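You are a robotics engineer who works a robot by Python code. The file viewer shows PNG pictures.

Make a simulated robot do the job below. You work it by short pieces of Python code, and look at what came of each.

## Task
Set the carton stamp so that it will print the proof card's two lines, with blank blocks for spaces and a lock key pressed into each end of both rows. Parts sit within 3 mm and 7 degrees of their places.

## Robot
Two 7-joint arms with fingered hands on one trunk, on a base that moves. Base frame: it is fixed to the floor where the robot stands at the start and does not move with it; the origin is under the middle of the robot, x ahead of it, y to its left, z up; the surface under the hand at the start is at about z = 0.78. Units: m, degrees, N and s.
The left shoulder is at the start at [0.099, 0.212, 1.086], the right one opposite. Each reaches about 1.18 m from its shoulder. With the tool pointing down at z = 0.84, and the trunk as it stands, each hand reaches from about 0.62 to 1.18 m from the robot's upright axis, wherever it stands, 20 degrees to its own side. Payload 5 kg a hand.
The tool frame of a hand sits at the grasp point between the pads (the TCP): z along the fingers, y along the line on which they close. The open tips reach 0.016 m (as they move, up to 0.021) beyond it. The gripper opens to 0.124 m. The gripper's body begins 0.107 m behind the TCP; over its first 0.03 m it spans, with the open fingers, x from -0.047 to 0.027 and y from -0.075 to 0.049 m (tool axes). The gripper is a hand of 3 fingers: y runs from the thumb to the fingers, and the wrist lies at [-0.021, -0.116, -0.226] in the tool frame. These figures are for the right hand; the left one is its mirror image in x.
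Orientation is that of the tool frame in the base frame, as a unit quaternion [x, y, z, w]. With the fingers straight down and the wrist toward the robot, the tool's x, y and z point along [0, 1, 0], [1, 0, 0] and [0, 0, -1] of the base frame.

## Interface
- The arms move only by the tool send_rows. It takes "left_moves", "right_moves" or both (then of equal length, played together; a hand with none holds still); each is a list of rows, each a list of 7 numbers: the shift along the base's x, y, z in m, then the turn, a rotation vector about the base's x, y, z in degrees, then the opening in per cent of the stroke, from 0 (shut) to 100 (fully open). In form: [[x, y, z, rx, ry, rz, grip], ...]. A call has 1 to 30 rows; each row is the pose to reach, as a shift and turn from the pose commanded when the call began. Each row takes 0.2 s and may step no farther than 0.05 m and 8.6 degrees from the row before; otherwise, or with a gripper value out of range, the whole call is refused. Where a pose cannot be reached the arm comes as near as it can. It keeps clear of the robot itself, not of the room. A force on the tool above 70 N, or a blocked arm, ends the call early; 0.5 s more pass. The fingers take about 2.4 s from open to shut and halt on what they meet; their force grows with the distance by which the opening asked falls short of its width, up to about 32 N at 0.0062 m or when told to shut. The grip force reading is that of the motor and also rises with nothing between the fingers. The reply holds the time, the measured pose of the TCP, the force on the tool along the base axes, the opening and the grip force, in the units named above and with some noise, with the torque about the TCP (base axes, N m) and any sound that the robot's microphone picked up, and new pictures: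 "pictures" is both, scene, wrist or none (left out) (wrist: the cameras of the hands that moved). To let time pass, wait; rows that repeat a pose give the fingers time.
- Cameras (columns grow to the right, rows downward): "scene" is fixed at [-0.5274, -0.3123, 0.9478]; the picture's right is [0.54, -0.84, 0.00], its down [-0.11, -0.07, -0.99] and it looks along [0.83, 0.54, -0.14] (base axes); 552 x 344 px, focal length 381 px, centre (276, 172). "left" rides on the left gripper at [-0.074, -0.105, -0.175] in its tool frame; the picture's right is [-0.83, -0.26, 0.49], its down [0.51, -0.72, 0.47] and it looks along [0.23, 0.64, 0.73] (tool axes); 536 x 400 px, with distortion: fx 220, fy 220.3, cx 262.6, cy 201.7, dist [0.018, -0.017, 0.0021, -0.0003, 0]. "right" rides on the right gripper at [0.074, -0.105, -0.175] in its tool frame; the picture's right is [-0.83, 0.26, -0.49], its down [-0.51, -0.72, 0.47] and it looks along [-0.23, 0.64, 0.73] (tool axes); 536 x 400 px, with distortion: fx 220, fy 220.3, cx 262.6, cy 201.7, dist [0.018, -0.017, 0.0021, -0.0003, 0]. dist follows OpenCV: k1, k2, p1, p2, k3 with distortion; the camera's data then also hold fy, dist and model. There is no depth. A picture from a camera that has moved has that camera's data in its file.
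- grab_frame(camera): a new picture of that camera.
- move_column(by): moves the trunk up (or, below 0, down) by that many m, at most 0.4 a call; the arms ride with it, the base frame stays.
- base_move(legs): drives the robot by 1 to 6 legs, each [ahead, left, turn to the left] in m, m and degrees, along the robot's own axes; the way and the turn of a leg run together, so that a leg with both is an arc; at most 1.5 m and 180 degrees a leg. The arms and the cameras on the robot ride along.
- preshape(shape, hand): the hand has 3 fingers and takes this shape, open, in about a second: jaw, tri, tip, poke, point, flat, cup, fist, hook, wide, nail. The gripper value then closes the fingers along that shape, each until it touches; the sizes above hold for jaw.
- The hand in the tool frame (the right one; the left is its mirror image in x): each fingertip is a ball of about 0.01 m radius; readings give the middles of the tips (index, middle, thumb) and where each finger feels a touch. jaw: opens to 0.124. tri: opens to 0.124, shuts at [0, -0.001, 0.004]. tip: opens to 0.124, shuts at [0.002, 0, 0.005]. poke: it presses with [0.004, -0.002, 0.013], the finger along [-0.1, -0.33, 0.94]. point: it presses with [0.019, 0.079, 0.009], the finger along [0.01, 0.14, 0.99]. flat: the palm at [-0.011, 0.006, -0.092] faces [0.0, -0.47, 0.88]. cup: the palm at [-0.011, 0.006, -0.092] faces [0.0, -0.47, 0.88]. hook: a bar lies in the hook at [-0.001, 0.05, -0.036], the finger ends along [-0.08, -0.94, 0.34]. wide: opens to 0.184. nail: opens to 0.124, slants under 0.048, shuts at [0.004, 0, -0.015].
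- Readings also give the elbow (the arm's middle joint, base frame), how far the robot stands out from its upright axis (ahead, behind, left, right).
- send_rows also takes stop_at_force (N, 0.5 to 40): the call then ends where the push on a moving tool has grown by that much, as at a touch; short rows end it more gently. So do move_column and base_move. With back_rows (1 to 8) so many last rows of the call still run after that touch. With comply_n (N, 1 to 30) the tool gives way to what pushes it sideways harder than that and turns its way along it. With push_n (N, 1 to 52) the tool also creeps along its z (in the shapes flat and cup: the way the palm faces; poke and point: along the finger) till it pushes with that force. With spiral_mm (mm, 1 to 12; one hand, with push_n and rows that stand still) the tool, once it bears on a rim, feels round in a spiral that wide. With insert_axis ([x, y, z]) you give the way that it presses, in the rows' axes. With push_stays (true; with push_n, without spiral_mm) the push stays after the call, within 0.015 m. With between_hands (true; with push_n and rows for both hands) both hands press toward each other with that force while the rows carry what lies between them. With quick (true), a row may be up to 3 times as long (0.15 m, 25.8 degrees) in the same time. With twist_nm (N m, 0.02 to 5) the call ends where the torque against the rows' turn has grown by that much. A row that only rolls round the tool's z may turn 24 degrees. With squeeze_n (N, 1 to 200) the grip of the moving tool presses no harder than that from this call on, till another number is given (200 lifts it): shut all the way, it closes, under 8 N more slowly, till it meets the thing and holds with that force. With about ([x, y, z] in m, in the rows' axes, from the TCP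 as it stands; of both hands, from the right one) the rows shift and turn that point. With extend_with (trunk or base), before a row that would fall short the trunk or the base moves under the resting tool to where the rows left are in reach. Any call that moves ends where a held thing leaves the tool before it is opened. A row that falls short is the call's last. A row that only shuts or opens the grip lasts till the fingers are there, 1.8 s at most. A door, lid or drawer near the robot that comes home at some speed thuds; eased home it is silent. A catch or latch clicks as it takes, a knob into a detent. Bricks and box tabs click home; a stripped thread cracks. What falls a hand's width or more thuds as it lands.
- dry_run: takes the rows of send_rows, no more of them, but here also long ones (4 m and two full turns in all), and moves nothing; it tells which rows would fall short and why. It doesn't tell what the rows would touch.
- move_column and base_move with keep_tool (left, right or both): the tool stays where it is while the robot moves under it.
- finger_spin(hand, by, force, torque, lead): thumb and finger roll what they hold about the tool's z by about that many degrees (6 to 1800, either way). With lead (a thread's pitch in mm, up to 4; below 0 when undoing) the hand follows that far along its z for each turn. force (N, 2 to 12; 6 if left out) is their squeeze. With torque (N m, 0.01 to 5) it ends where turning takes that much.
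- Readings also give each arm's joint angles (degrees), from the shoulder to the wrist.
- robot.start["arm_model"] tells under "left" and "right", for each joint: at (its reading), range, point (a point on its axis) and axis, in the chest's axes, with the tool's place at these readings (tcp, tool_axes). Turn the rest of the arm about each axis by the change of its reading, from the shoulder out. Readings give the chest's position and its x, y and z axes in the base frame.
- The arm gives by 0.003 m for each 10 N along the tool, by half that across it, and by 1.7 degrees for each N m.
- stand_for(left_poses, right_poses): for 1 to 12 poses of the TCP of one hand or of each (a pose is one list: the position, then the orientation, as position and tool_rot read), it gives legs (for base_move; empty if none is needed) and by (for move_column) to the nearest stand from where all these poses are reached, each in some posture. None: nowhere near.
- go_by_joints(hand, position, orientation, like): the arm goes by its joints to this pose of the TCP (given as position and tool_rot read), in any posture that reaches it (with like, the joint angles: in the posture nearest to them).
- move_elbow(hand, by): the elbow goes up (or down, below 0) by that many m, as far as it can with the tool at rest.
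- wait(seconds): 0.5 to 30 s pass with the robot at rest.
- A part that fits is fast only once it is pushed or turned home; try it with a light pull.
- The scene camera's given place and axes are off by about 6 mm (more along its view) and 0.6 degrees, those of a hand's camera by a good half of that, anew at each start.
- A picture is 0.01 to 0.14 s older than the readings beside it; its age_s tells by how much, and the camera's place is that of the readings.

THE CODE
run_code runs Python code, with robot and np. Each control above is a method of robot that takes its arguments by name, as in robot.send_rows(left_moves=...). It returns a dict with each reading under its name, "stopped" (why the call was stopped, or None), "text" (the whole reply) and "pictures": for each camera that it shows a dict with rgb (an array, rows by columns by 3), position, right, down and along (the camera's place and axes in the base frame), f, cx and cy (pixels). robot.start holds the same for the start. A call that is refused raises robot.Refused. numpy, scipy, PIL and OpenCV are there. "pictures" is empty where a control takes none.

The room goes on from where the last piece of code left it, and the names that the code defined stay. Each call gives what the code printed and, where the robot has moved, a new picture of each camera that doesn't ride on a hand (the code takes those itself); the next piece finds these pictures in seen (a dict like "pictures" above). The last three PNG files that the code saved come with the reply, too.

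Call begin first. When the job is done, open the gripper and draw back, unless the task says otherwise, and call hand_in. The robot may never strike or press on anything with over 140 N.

Request:
begin()

```text
The code runs in /workdir/runs/start0.
time_s: 0.0
left_position: [0.6844, 0.2613, 1.0735]
left_tool_rot: [0.707, 0.707, -0.001, 0.0]
left_force: [-0.3, 0.2, -0.4]
left_ft_torque: [0.0, 0.02, 0.02]
left_width: 0.1234
left_grasp_force: 0.2
left_shape: jaw
left_fingertips: [[-0.0092, 0.0706, 0.0035], [0.0159, 0.0708, 0.0053], [-0.0002, -0.0717, 0.002]]
left_joint angles: [101.7, 46.5, -27.0, 120.6, 60.1, -115.2, 44.8]
left_elbow: [0.4232, 0.5449, 0.971]
right_position: [0.6597, -0.3067, 1.1219]
right_tool_rot: [0.707, 0.707, -0.001, 0.0]
right_force: [0.3, -0.4, -0.4]
right_ft_torque: [-0.01, 0.0, -0.02]
right_width: 0.1237
right_grasp_force: 0.0
right_shape: jaw
right_fingertips: [[0.0082, 0.0714, 0.0044], [-0.0156, 0.0723, 0.0049], [-0.0001, -0.0718, 0.0024]]
right_joint angles: [111.3, 57.2, -33.5, 119.0, -108.6, 109.7, -134.7]
right_elbow: [0.3723, -0.603, 1.0457]
trunk travel left (down, up): [-0.275, 0.288]
robot x, y, heading: [-0.0004, -0.002, 0.1]
stands out: [0.779, 0.297, 0.644, 0.7]
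chest position: [0.0826, 0.0006, 1.0976]
chest axes: [[0.8074, 0.0, -0.59], [0.0, 1.0, 0.0], [0.59, 0.0, 0.8074]]
at 0 s; pictures: scene
```

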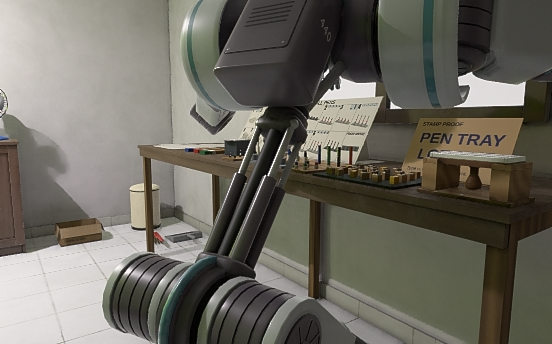

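```python
from PIL import Image
import cv2
def save(p,name,scale=2):
    im=Image.fromarray(np.asarray(p['rgb']).astype(np.uint8))
    im=im.resize((im.width*scale,im.height*scale),Image.LANCZOS); im.save(name)
print(robot.start.keys())
for c in ['left','right','scene']:
    r=robot.grab_frame(camera=c)
    p=r['pictures'][c]
    print(c,{k:v for k,v in p.items() if k!='rgb'})
    save(p,c+'.png',2 if c!='scene' else 3)
print(robot.start['arm_model'])
```

```text
dict_keys(['stopped', 'text', 'time_s', 'left_position', 'left_tool_rot', 'left_force', 'left_ft_torque', 'left_width', 'left_grasp_force', 'left_shape', 'left_fingertips', 'left_joint angles', 'left_elbow', 'right_position', 'right_tool_rot', 'right_force', 'right_ft_torque', 'right_width', 'right_grasp_force', 'right_shape', 'right_fingertips', 'right_joint angles', 'right_elbow', 'trunk travel left (down, up)', 'robot x, y, heading', 'stands out', 'chest position', 'chest axes', 'pictures', 'arm_model'])
left {'position': array([0.579 , 0.189 , 1.2484]), 'right': array([-0.2623, -0.8304, -0.4918]), 'down': array([-0.721 ,  0.5073, -0.472 ]), 'along': array([ 0.6414,  0.2307, -0.7317]), 'f': 220.0, 'cx': 262.6, 'cy': 201.7, 'fy': 220.3, 'dist': array([ 0.018 , -0.017 ,  0.0021, -0.0003,  0.    ]), 'model': 'radial', 'age_s': 0.039}
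right {'position': array([ 0.5547, -0.2346,  1.296 ]), 'right': array([ 0.2605, -0.831 ,  0.4915]), 'down': array([-0.7222, -0.5055, -0.472 ]), 'along': array([ 0.6407, -0.232 , -0.7319]), 'f': 220.0, 'cx': 262.6, 'cy': 201.7, 'fy': 220.3, 'dist': array([ 0.018 , -0.017 ,  0.0021, -0.0003,  0.    ]), 'model': 'radial', 'age_s': 0.032}
scene {'position': array([-0.5274, -0.3123,  0.9478]), 'right': array([ 0.5408, -0.8412,  0.    ]), 'down': array([-0.1145, -0.0736, -0.9907]), 'along': array([ 0.8333,  0.5357, -0.1361]), 'f': 381.1, 'cx': 276.0, 'cy': 172.0, 'age_s': 0.085}
{'left': {'at': [101.72, 46.46, -27.0, 120.56, 60.07, -115.17, 44.82], 'range': [[-66.0, 170.0], [-23.0, 147.0], [-147.0, 147.0], [2.0, 144.0], [-164.0, 164.0], [-115.0, 115.0], [-172.0, 172.0]], 'point': [[0.02, 0.1279, 0.0], [0.02, 0.2117, 0.0], [0.1168, 0.3158, 0.0201], [0.3477, 0.5473, 0.1007], [0.3399, 0.4739, 0.2264], [0.2735, 0.2823, 0.4479], [0.3261, 0.2823, 0.432]], 'axis': [[0.0, -1.0, 0.0], [-0.2031, 0.0, 0.9792], [-0.6745, -0.7249, -0.1399], [0.7247, -0.6138, -0.3133], [0.2213, 0.6379, -0.7377], [-0.2041, -0.7094, -0.6746], [-0.9572, 0.0001, 0.2895]], 'slides': [False, False, False, False, False, False, False], 'tcp': [0.5, 0.2609, 0.3342], 'tool_axes': [[0.0, 1.0, -0.0002], [0.8072, 0.0001, 0.5902], [0.5902, -0.0002, -0.8072]]}, 'right': {'at': [111.31, 57.22, -33.51, 119.03, -108.59, 109.74, -134.69], 'range': [[-66.0, 170.0], [-23.0, 147.0], [-147.0, 147.0], [2.0, 144.0], [-164.0, 164.0], [-115.0, 115.0], [-172.0, 172.0]], 'point': [[0.02, -0.128, 0.0], [0.02, -0.2117, 0.0], [0.0924, -0.3324, 0.0282], [0.266, -0.6032, 0.1281], [0.2654, -0.5298, 0.2541], [0.2259, -0.3289, 0.4736], [0.2786, -0.3289, 0.4577]], 'axis': [[0.0, -1.0, 0.0], [0.3634, 0.0, -0.9316], [0.5044, -0.8408, 0.1967], [-0.8537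, -0.4514, 0.2596], [-0.1316, 0.6693, 0.7313], [-0.2054, 0.7033, -0.6806], [0.9572, -0.0005, -0.2893]], 'slides': [False, False, False, False, False, False, False], 'tcp': [0.4525, -0.3076, 0.36], 'tool_axes': [[0.0005, 1.0, -0.0001], [0.8071, -0.0003, 0.5904], [0.5904, -0.0003, -0.8071]]}}
at 0 s; pictures: left.png, right.png, scene.png
```

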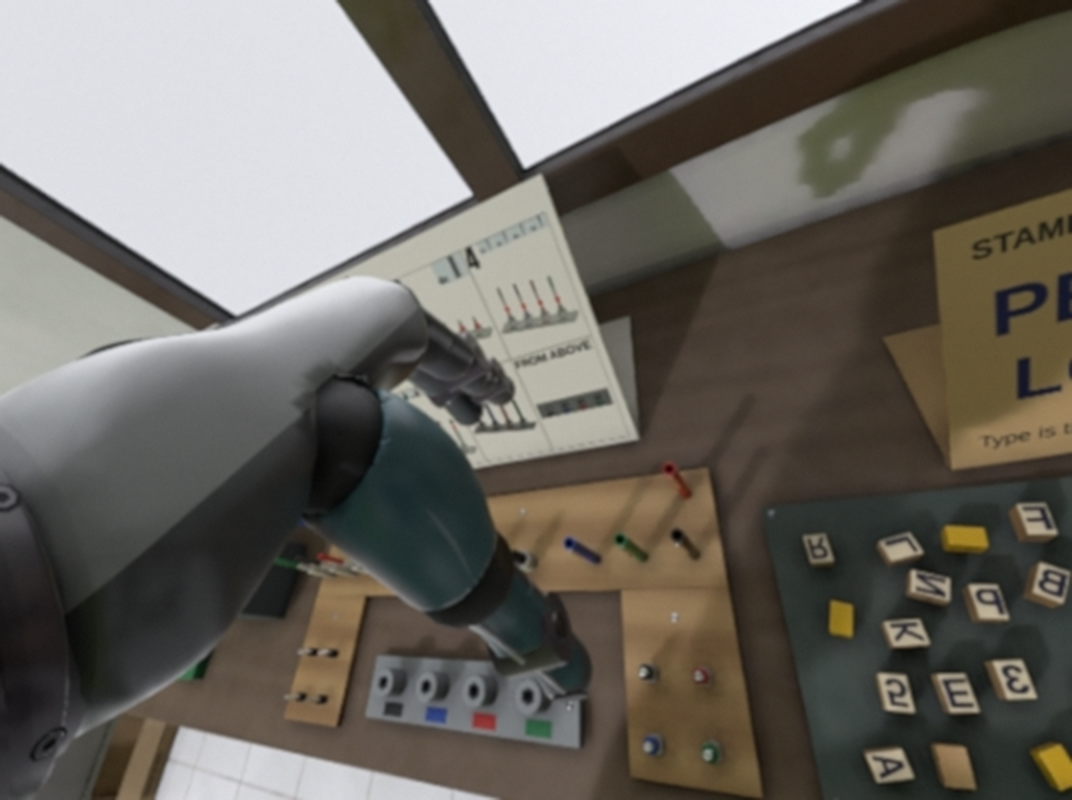

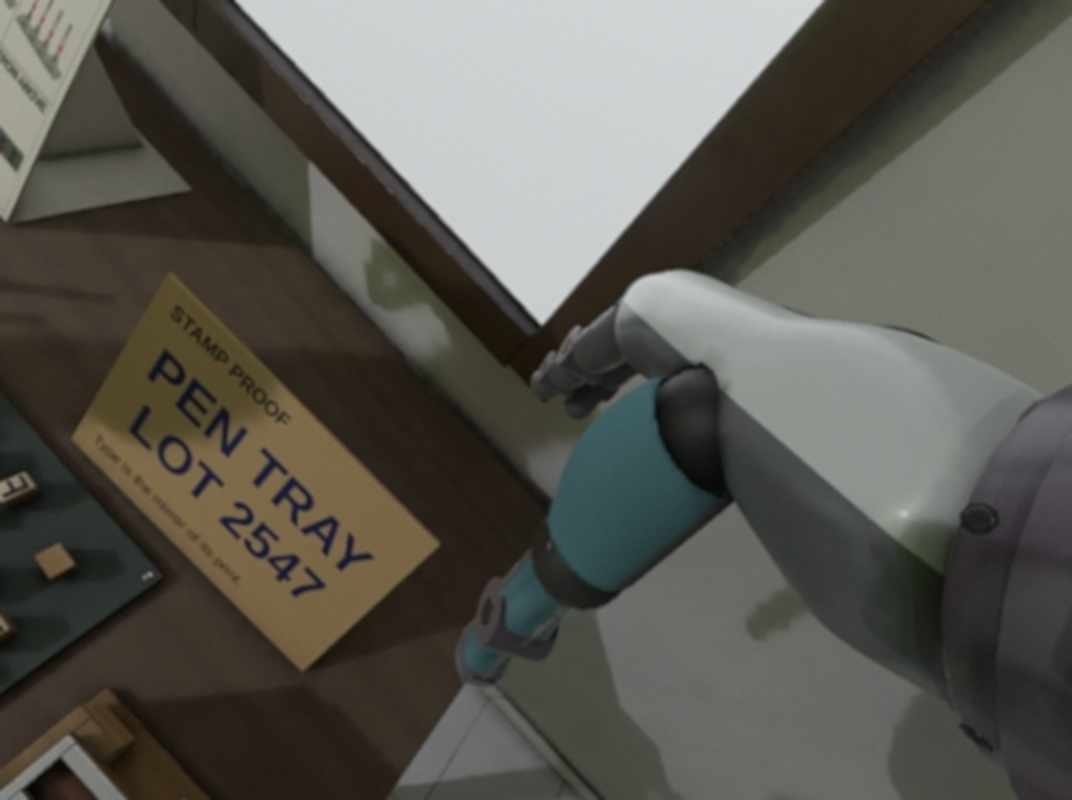

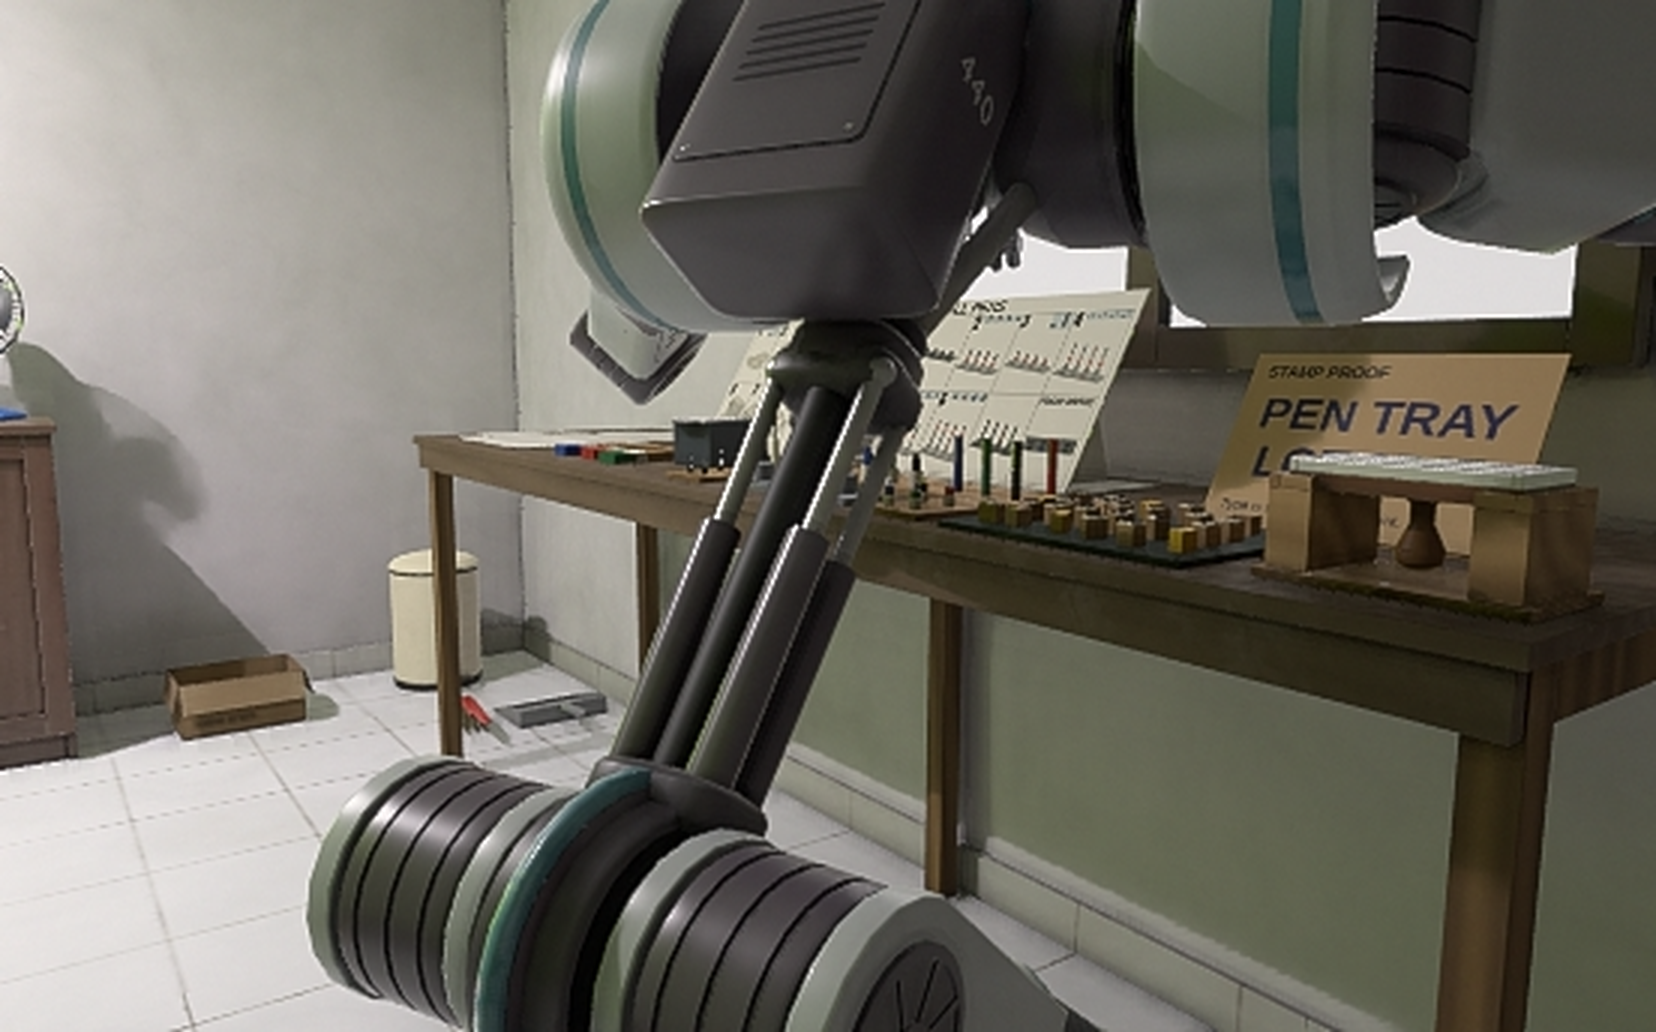

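```python
from scipy.spatial.transform import Rotation as Rot
from PIL import ImageDraw
import time
def proj(p,P):
    P=np.asarray(P,float); d=P-p['position']
    x=d@p['right']; y=d@p['down']; z=d@p['along']
    x=x/z; y=y/z
    if 'dist' in p:
        k1,k2,p1,p2,k3=p['dist']; r2=x*x+y*y
        rad=1+k1*r2+k2*r2*r2+k3*r2**3
        xd=x*rad+2*p1*x*y+p2*(r2+2*x*x); yd=y*rad+p1*(r2+2*y*y)+2*p2*x*y
        bad=(z<=0)|(r2>3.0)
    else:
        xd,yd=x,y; bad=z<=0
    u=p['f']*xd+p['cx']; v=p.get('fy',p['f'])*yd+p['cy']
    u=np.where(bad,-1e4,u); v=np.where(bad,-1e4,v)
    return np.stack([u,v],-1)
def ray(p,uv):
    K=np.array([[p['f'],0,p['cx']],[0,p.get('fy',p['f']),p['cy']],[0,0,1]])
    d=np.array(p.get('dist',np.zeros(5)),float)
    n=cv2.undistortPoints(np.array(uv,float).reshape(-1,1,2),K,d).reshape(-1,2)
    r=n[:,:1]*p['right']+n[:,1:]*p['down']+p['along']
    r/=np.linalg.norm(r,axis=1,keepdims=True)
    return r if np.ndim(uv)>1 else r[0]
def onz(p,uv,z):
    r=ray(p,uv); t=(z-p['position'][2])/r[...,2]
    return p['position']+r*np.asarray(t)[...,None]
def tri(obs):
    A=np.zeros((3,3));b=np.zeros(3)
    for p,uv in obs:
        r=ray(p,uv); M=np.eye(3)-np.outer(r,r); A+=M; b+=M@p['position']
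    X=np.linalg.solve(A,b)
    return X,[np.round(proj(p,X)-uv,1) for p,uv in obs]
def ortho(p,z,x0,x1,y0,y1,res=0.0005,grid=None,name=None,gain=1.0):
    # up = +x, left = +y
    xs=np.arange(x1,x0,-res); ys=np.arange(y1,y0,-res)
    X,Y=np.meshgrid(xs,ys,indexing='ij')
    uv=proj(p,np.stack([X,Y,np.full_like(X,z)],-1)).astype(np.float32)
    im=cv2.remap(np.asarray(p['rgb']).astype(np.uint8),uv[...,0],uv[...,1],cv2.INTER_CUBIC)
    im=np.clip(im.astype(float)*gain,0,255).astype(np.uint8)
    if name:
        I=Image.fromarray(im); D=ImageDraw.Draw(I,'RGBA')
        if grid:
            for x in np.arange(np.ceil(x0/grid)*grid,x1,grid):
                r=(x1-x)/res; D.line([(0,r),(I.width,r)],fill=(0,255,255,60)); D.text((2,r),'%.3f'%x,fill=(0,255,255,255))
            for y in np.arange(np.ceil(y0/grid)*grid,y1,grid):
                c=(y1-y)/res; D.line([(c,0),(c,I.height)],fill=(0,255,255,60)); D.text((c+2,2),'%.3f'%y,fill=(0,255,255,255))
        I.save(name)
    return im
def grab(c): return robot.grab_frame(camera=c)['pictures'][c]
L0=grab('left'); R0=grab('right'); S0=grab('scene')
ortho(L0,0.78,0.45,1.1,-0.45,0.45,0.001,0.05,'a.png');ortho(R0,0.78,0.45,1.1,-0.45,0.45,0.001,0.05,'b.png');
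for uv in [(1285/3,467/3),(1575/3,470/3),(1530/3,660/3),(1255/3,570/3),(1545/3,625/3)]:
    print(onz(S0,uv,0.78),onz(S0,uv,0.87))
```

```text
[1.36200537 0.05076983 0.78      ] [ 0.34861751 -0.14396369  0.87      ]
[ 1.5496187  -0.33140093  0.78      ] [ 0.4356039  -0.32115609  0.87      ]
[ 0.21289142 -0.30591742  0.78      ] [-0.18416596 -0.30934074  0.87      ]
[ 0.41748433 -0.11224171  0.78      ] [-0.08930703 -0.21954354  0.87      ]
[ 0.31799005 -0.31147051  0.78      ] [-0.13543727 -0.31191541  0.87      ]
at 0 s; pictures: a.png, b.png
```

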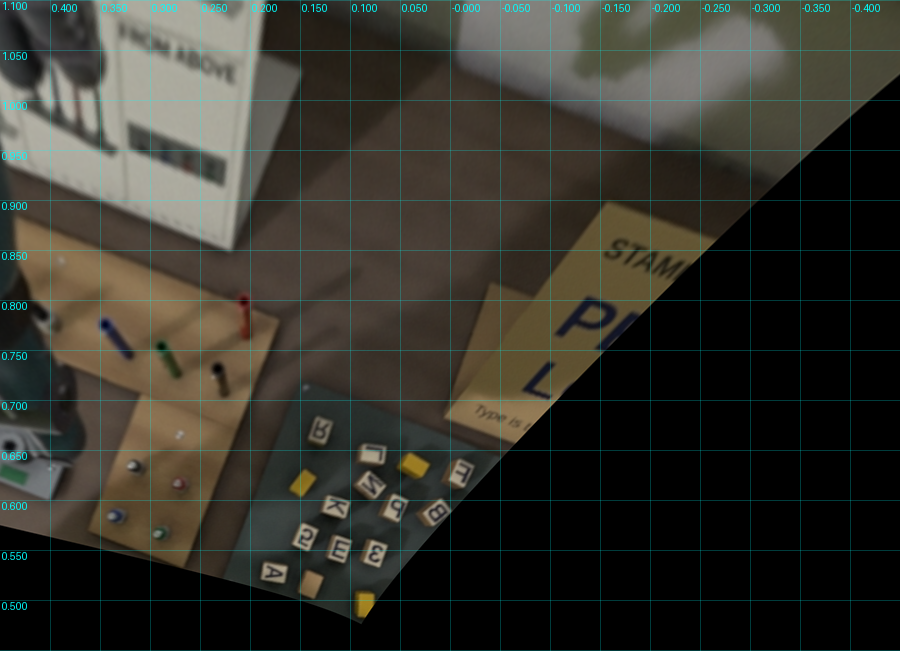

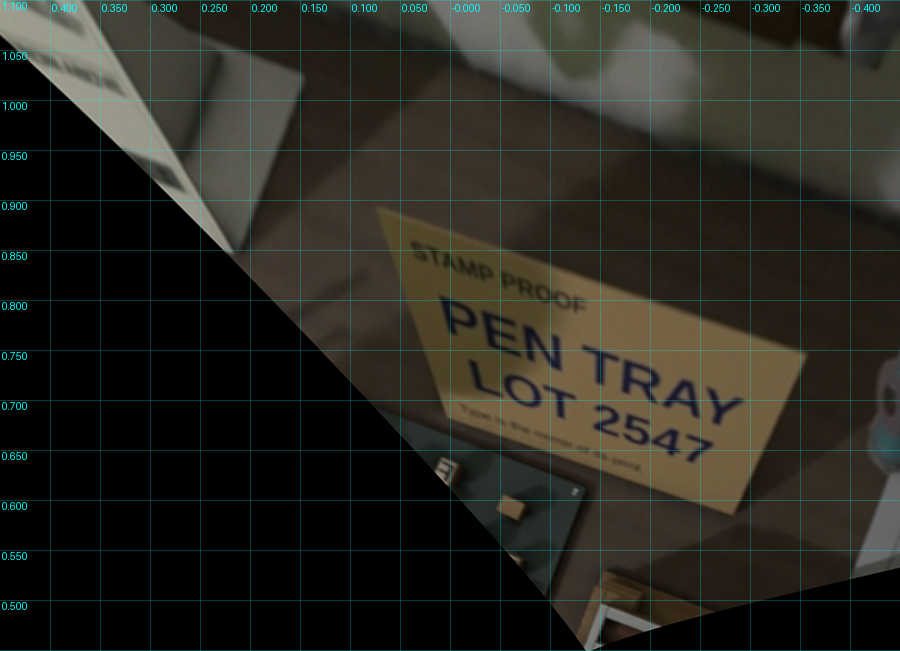

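```python
r=robot.base_move(legs=[[-0.27,0.20,0],[0,0,-20]])
print(r['text'])
L1=grab('left'); R1=grab('right')
save(L1,'left.png');save(R1,'right.png')
```

```text
time_s: 3.9
left_position: [0.4628, 0.2075, 1.0725]
left_tool_rot: [0.821, 0.572, 0.0, -0.001]
left_force: [-0.9, 0.1, 0.3]
left_ft_torque: [0.02, -0.03, 0.01]
left_width: 0.1234
left_grasp_force: 0.0
left_shape: jaw
left_fingertips: [[-0.0092, 0.0706, 0.0035], [0.0159, 0.0708, 0.0053], [-0.0002, -0.0717, 0.002]]
left_joint angles: [101.7, 46.5, -27.0, 120.6, 60.1, -115.2, 44.8]
left_elbow: [0.315, 0.5687, 0.9758]
right_position: [0.2431, -0.3185, 1.1215]
right_tool_rot: [0.821, 0.572, 0.001, 0.0]
right_force: [0.5, 0.1, 0.7]
right_ft_torque: [-0.01, 0.0, 0.0]
right_width: 0.1237
right_grasp_force: 0.1
right_shape: jaw
right_fingertips: [[0.0082, 0.0714, 0.0044], [-0.0156, 0.0723, 0.0049], [-0.0001, -0.0718, 0.0024]]
right_joint angles: [111.3, 57.2, -33.5, 119.0, -108.6, 109.7, -134.7]
right_elbow: [-0.128, -0.4967, 1.0467]
trunk travel left (down, up): [-0.275, 0.288]
robot x, y, heading: [-0.2648, 0.1994, -20.2]
stands out: [0.779, 0.297, 0.643, 0.7]
chest position: [-0.1909, 0.1702, 1.0968]
chest axes: [[0.7576, -0.2796, -0.5899], [0.3466, 0.938, 0.0005], [0.5532, -0.2048, 0.8075]]
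at 4 s; pictures: scene, left.png, right.png
```

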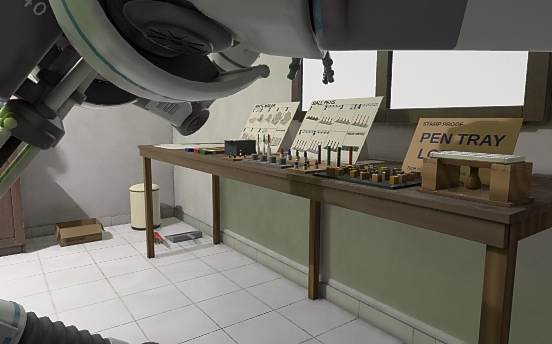

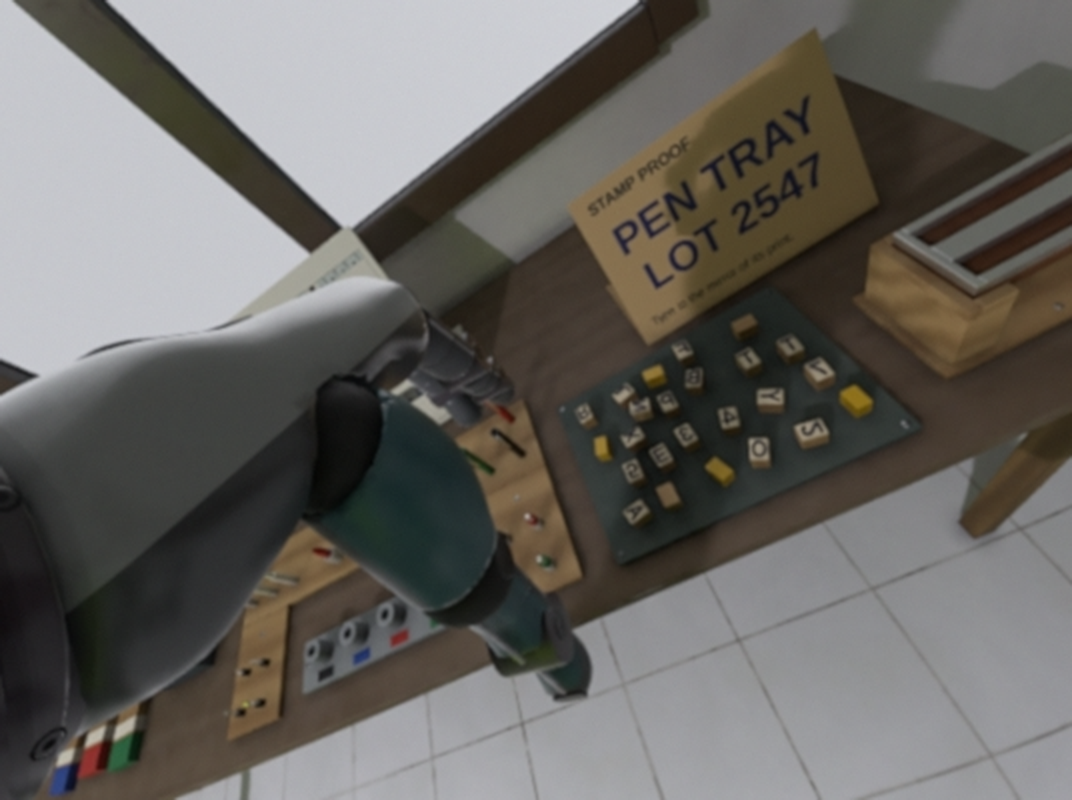

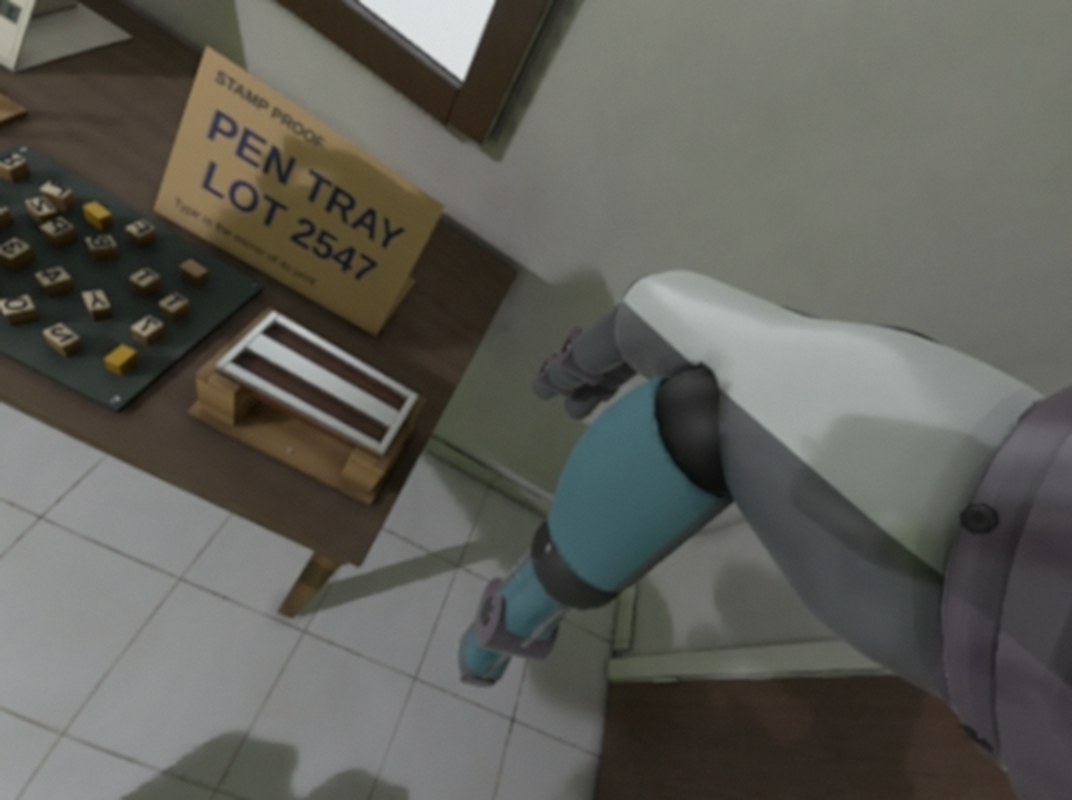

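```python
TH=-20.0
RT=Rot.from_euler('z',TH,degrees=True); MT=RT.as_matrix()
def t2b(P): return np.asarray(P,float)@MT.T
def b2t(P): return np.asarray(P,float)@MT
def totab(p):
    q=dict(p)
    for k in ['position','right','down','along']: q[k]=b2t(p[k])
    return q
def grab(c): return totab(robot.grab_frame(camera=c)['pictures'][c])
ST={'r':r}
def upd(r): ST['r']=r; return r
def pose(h,r=None):
    r=r or ST['r']
    return b2t(r[h+'_position']), RT.inv()*Rot.from_quat(r[h+'_tool_rot'])
DOWN=Rot.from_matrix(np.array([[0,1,0],[1,0,0],[0,0,-1]]).T)
def ori(yaw=0,pitch=0,roll=0):
    # yaw about table z, after pitch about the left axis (positive: fingers swing toward robot), roll about ahead axis
    return Rot.from_euler('z',yaw,degrees=True)*Rot.from_euler('y',pitch,degrees=True)*Rot.from_euler('x',roll,degrees=True)*DOWN
GR={'left':100,'right':100}
def mkrows(h,P,Rr=None,g=None,step=0.035,astep=7,hold=0):
    P0,R0_=pose(h)
    if P is None: P=P0
    d=t2b(np.asarray(P)-P0)
    rv=np.zeros(3) if Rr is None else t2b((Rr*R0_.inv()).as_rotvec(degrees=True))
    n=max(1,int(np.ceil(np.linalg.norm(d)/step)),int(np.ceil(np.linalg.norm(rv)/astep)))
    g=GR[h] if g is None else g
    rows=[[*(d*(i/n)),*(rv*(i/n)),g] for i in range(1,n+1)]
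    rows+= [rows[-1]]*hold
    return [[float(x) for x in row] for row in rows]
def brief(h,r=None):
    r=r or ST['r']; P,Rr=pose(h,r)
    e=(Rr*DOWN.inv()).as_euler('ZYX',degrees=True)
    return f"{h} t={r['time_s']} P={np.round(P,4)} ypr={np.round(e,1)} F={np.round(b2t(r[h+'_force']),1)} w={r[h+'_width']} gf={r[h+'_grasp_force']} stop={r['stopped']}"
def move(h,P,Rr=None,g=None,step=0.035,astep=7,hold=0,quiet=False,**kw):
    rows=mkrows(h,P,Rr,g,step,astep,hold)
    if len(rows)>30: raise Exception('too many rows %d'%len(rows))
    r=upd(robot.send_rows(**{h+'_moves':rows},**kw))
    GR[h]=rows[-1][6]
    if not quiet: print(brief(h))
    extra=[l for l in r['text'].split('\n') if not any(l.startswith(s) for s in ['time_s','left_','right_','trunk travel','robot x','stands out','chest '])]
    if extra and any(e.strip() for e in extra): print('  >>',' | '.join(extra))
    return r
def dry(h,P,Rr):
    rows=mkrows(h,P,Rr,step=0.05,astep=8)
    return robot.dry_run(**{h+'_moves':rows})['text']
L1=grab('left');R1=grab('right');S1=grab('scene')
ortho(L1,0.80,0.35,0.85,-0.3,0.45,0.0007,0.05,'a.png',1.3);ortho(R1,0.87,0.35,0.85,-0.3,0.45,0.0007,0.05,'b.png',1.3);
print(brief('left'));print(brief('right')); print(b2t([-0.2648,0.1994,0]))
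# stamp top corners
print(tri([(L1,(893/2,236/2)),(R1,(273/2,311/2))]))
print(tri([(L1,(975/2,290/2)),(R1,(216/2,366/2))]))
print(tri([(L1,(905/2,424/2)),(R1,(115/2,400/2))]))
```

```text
left t=3.9 P=[0.3639 0.3533 1.0725] ypr=[-0.3  0.1  0.1] F=[-0.9 -0.2  0.3] w=0.1234 gf=0.0 stop=None
right t=3.9 P=[ 0.3374 -0.2161  1.1215] ypr=[-0.3 -0.1  0.1] F=[0.4 0.3 0.7] w=0.1237 gf=0.1 stop=None
[-0.31702942  0.09680777  0.        ]
(array([0.53439975, 0.01870899, 0.86722789]), [array([-0.7, -1. ]), array([-0.6,  0.8])])
(array([0.45059457, 0.01944823, 0.86408013]), [array([-0.5, -0.6]), array([-0.4,  0.5])])
(array([0.41151634, 0.09475814, 0.77661897]), [array([-0.5, -0.7]), array([-0.6,  0.6])])
at 4 s; pictures: a.png, b.png
```

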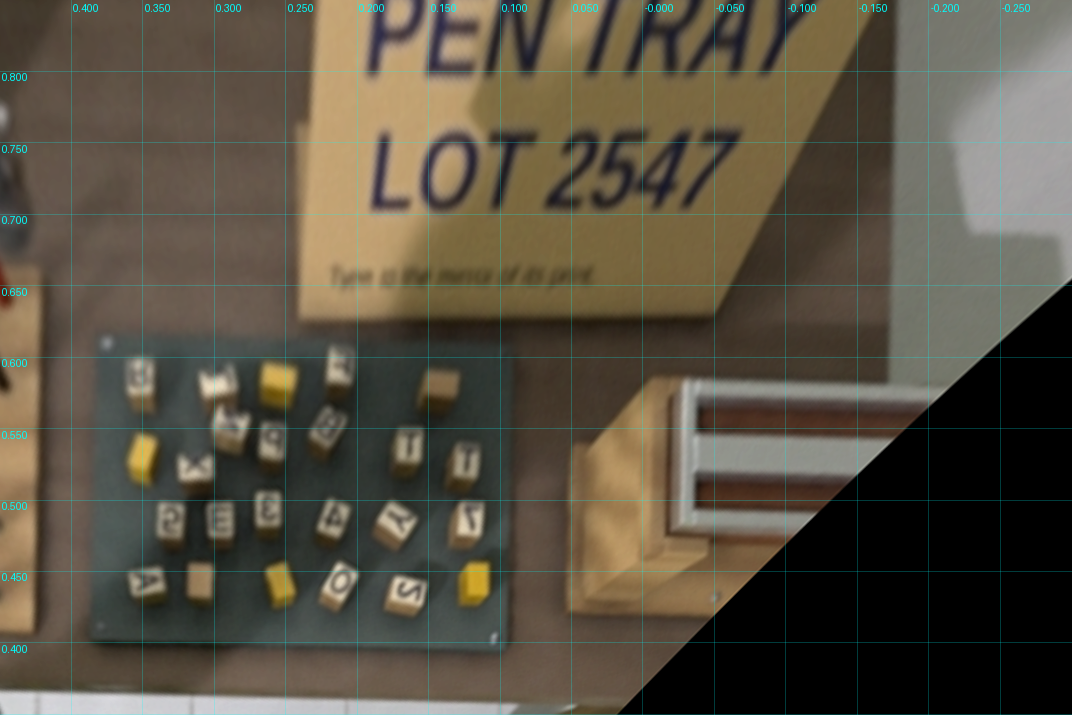

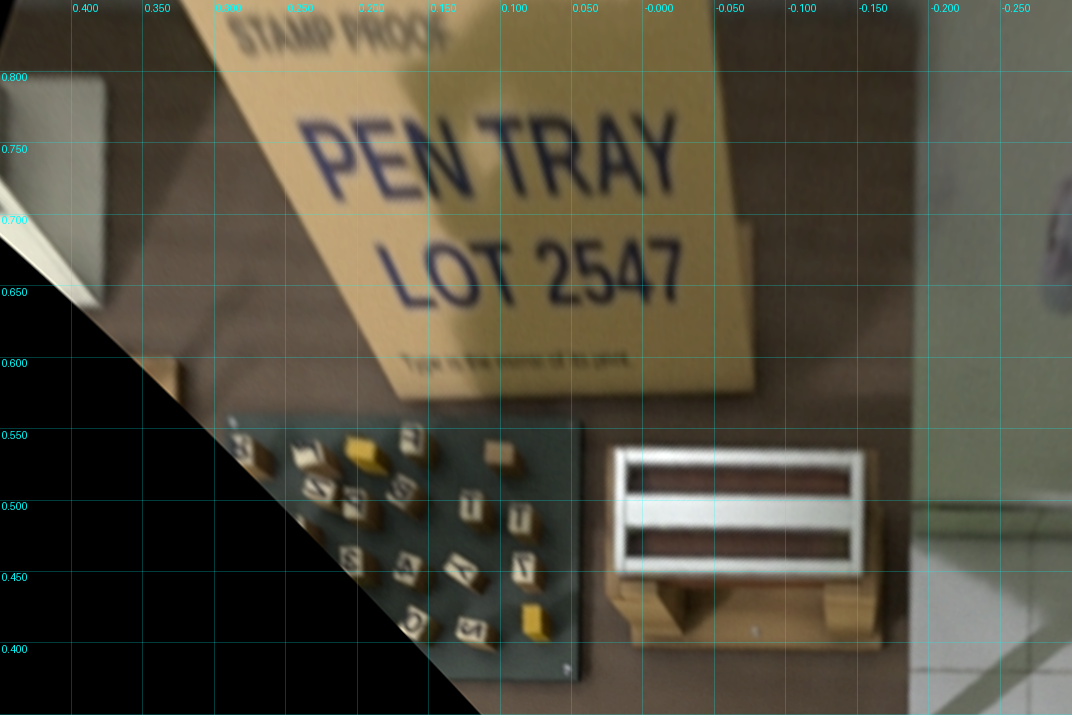

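```python
r=upd(robot.preshape(shape='tip',hand='right')); print(r['right_fingertips'],r['right_width'])
print(dry('right',[0.50,-0.16,0.95],ori(0,0)))
print(dry('right',[0.42,-0.16,0.93],ori(0,25)))
move('right',[0.50,-0.16,0.97],ori(0,0),g=30)
print(ST['r']['text'])
R2=grab('right'); save(R2,'right.png')
```

```text
[[0.0008, 0.0707, 0.0035], [-0.0125, -0.0026, -0.0546], [-0.0001, -0.0718, 0.0024]] 0.1162
every row is in reach
right fingertips at the last pose, as now bent (base frame): [[0.483, -0.345, 0.947], [0.407, -0.332, 1.005], [0.348, -0.297, 0.948]]
every row is in reach
right fingertips at the last pose, as now bent (base frame): [[0.4, -0.315, 0.898], [0.354, -0.313, 0.982], [0.278, -0.271, 0.959]]
right t=6.9 P=[ 0.4988 -0.1606  0.9699] ypr=[-0.3 -0.1  0.1] F=[-0.7 -0.1  1.6] w=0.0411 gf=2.0 stop=None
  >> right joints allow a turn about the tool's z of: [290.0, -30.0]
time_s: 6.9
left_position: [0.4625, 0.2079, 1.0727]
left_tool_rot: [0.821, 0.572, 0.001, 0.0]
left_force: [-0.3, 0.9, 0.5]
left_ft_torque: [0.02, -0.01, 0.0]
left_width: 0.1234
left_grasp_force: 0.1
left_shape: jaw
left_fingertips: [[-0.0092, 0.0706, 0.0035], [0.0159, 0.0708, 0.0053], [-0.0002, -0.0717, 0.002]]
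left_joint angles: [101.5, 46.5, -27.0, 120.6, 60.0, -115.0, 44.8]
left_elbow: [0.3178, 0.5652, 0.9746]
right_position: [0.4138, -0.3215, 0.9699]
right_tool_rot: [0.821, 0.572, 0.001, 0.0]
right_force: [-0.7, 0.2, 1.6]
right_ft_torque: [-0.01, -0.04, -0.01]
right_width: 0.0411
right_grasp_force: 2.0
right_shape: tip
right_fingertips: [[0.0021, 0.024, 0.0041], [-0.0132, -0.005, -0.0571], [0.0004, -0.0327, 0.0033]]
right_joint angles: [107.4, 49.0, -51.1, 104.7, -123.9, 90.7, -136.7]
right_elbow: [-0.0639, -0.4682, 1.0035]
right joints allow a turn about the tool's z of: [290.0, -30.0]
trunk travel left (down, up): [-0.275, 0.288]
robot x, y, heading: [-0.2649, 0.1995, -20.2]
stands out: [0.879, 0.297, 0.644, 0.65]
chest position: [-0.1919, 0.1712, 1.0996]
chest axes: [[0.7585, -0.2802, -0.5884], [0.3467, 0.938, 0.0001], [0.5518, -0.2041, 0.8086]]
at 7 s; pictures: scene, right.png
```

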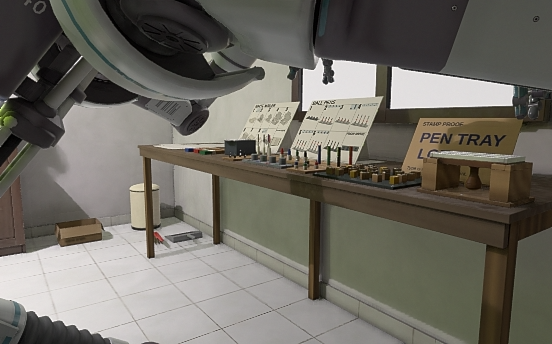

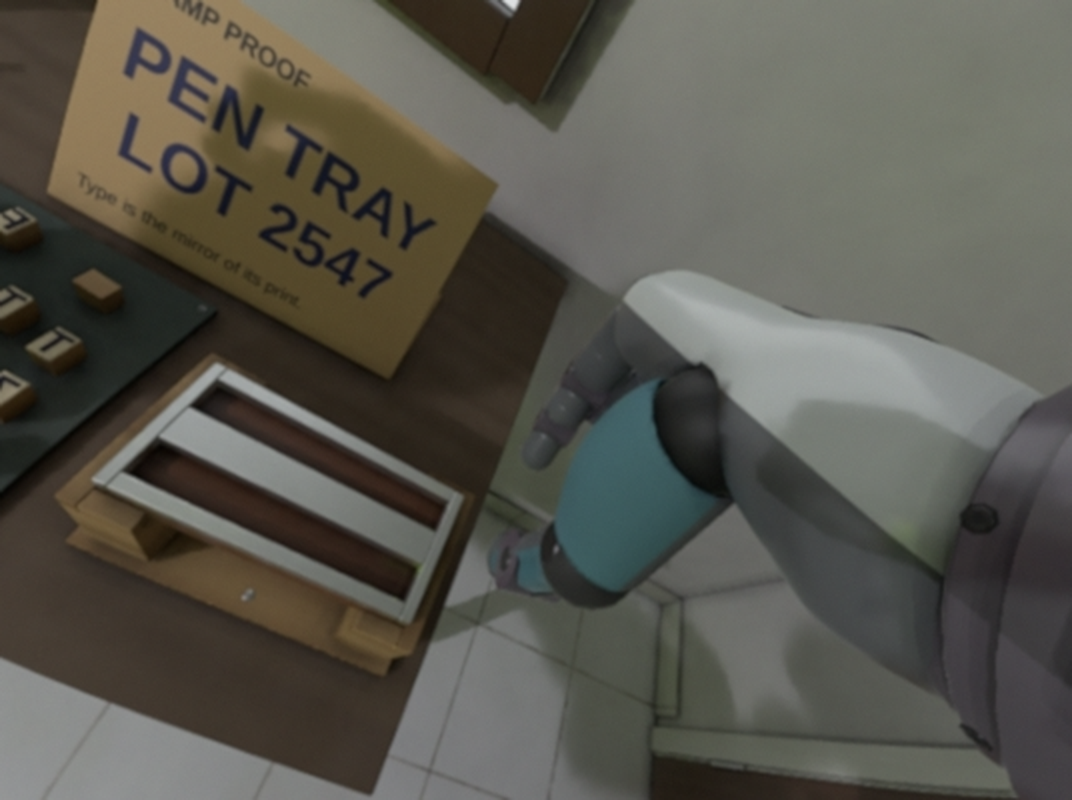

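```python
def campos(P,Rr,h='right'):
    off=np.array([0.074 if h=='right' else -0.074,-0.105,-0.175])
    return np.asarray(P)+Rr.apply(off)
def tcp_for_cam(C,Rr,h='right'):
    off=np.array([0.074 if h=='right' else -0.074,-0.105,-0.175])
    return np.asarray(C)-Rr.apply(off)
Rr=ori(0,25)
P=tcp_for_cam([0.47,-0.085,1.12],Rr); print(P)
move('right',P,Rr,hold=2)
R3=grab('right'); save(R3,'right.png'); print(R3['position'])
ortho(R3,0.866,0.40,0.58,-0.19,0.06,0.00022,0.01,'a.png',1.2);
```

```text
[ 0.49120412 -0.159       0.91702122]
right t=8.5 P=[ 0.4928 -0.1575  0.9171] ypr=[ 0.2 25.1  0. ] F=[-0.2 -0.5 -0.3] w=0.0378 gf=0.1 stop=None
  >> right joints allow a turn about the tool's z of: [110.0, -30.0]
[ 0.47165583 -0.08394682  1.12      ]
at 9 s; pictures: scene, right.png, a.png
```

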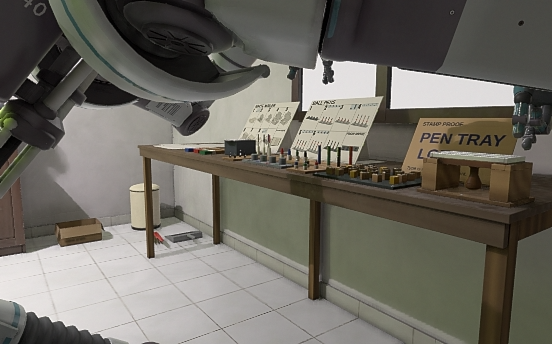

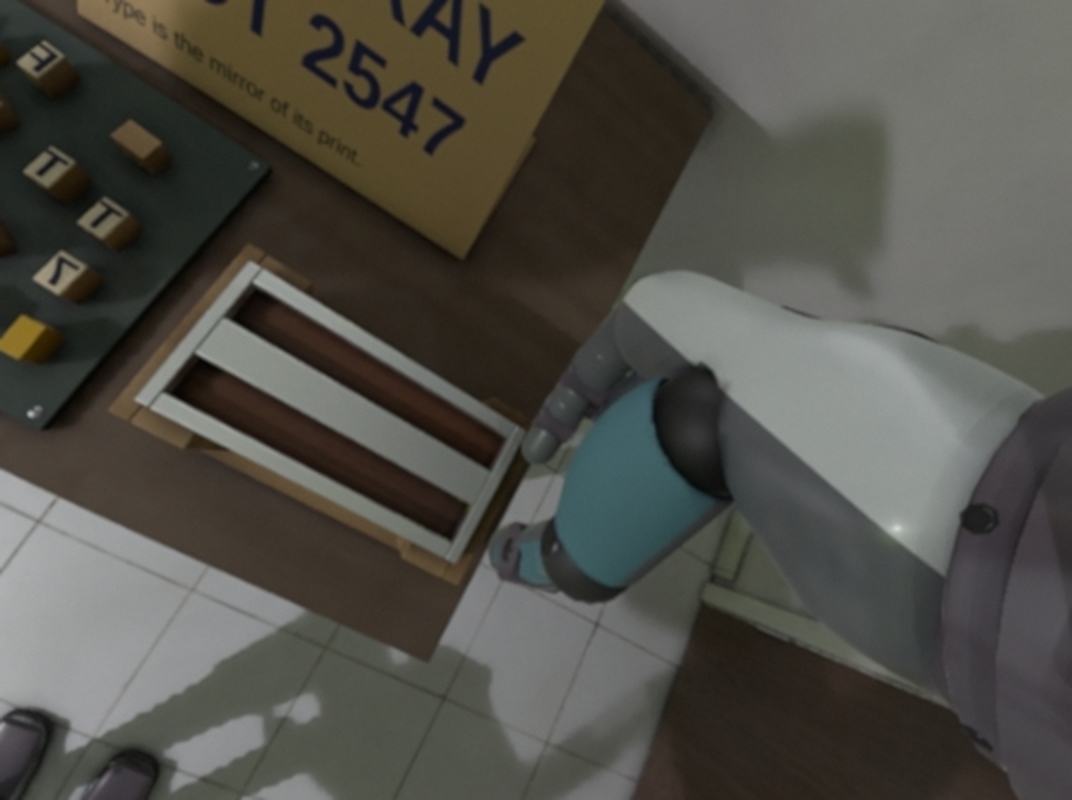

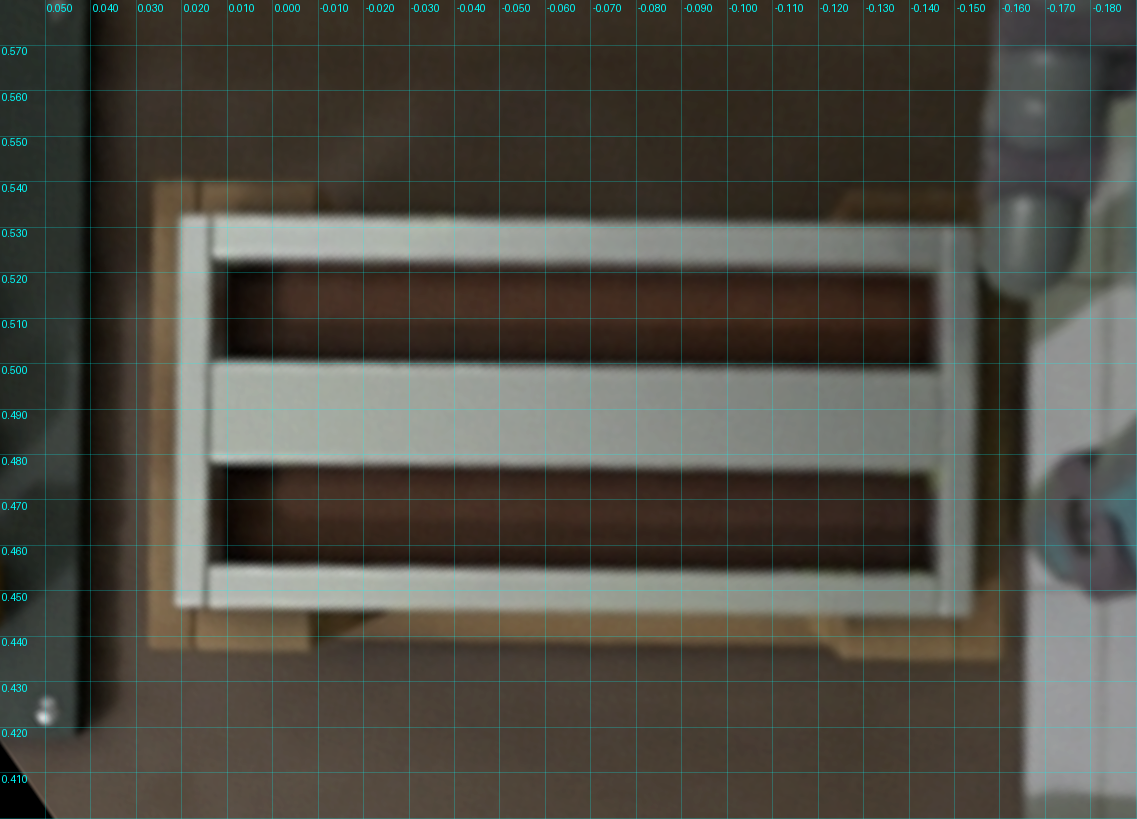

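```python
def gam(im,g=0.55): return (255*(im/255.0)**g).astype(np.uint8)
def avg(c,n=4):
    ps=[grab(c) for i in range(n)]
    p=dict(ps[0]); p['rgb']=np.mean([q['rgb'].astype(float) for q in ps],0)
    for k in ['position','right','down','along']: p[k]=np.mean([q[k] for q in ps],0)
    return p
R3=avg('right')
im=ortho(R3,0.866,0.43,0.55,-0.17,0.04,0.0002); Image.fromarray(gam(im)).save('a.png')
Rr=ori(0,25)
P=tcp_for_cam([0.47,0.02,1.11],Rr); print(P)
move('right',P+[0,0,0.0],Rr,hold=2)
R4=avg('right')
im=ortho(R4,0.866,0.43,0.55,-0.17,0.04,0.0002); Image.fromarray(gam(im)).save('b.png')
save(R4,'right.png')
```

```text
[ 0.49120412 -0.054       0.90702122]
right t=9.8 P=[ 0.4912 -0.0538  0.9081] ypr=[ 0.1 25.  -0.1] F=[ 0.1 -0.2  0.8] w=0.0378 gf=0.1 stop=None
  >> right joints allow a turn about the tool's z of: [110.0, -30.0]
at 10 s; pictures: scene, a.png, b.png, right.png
```

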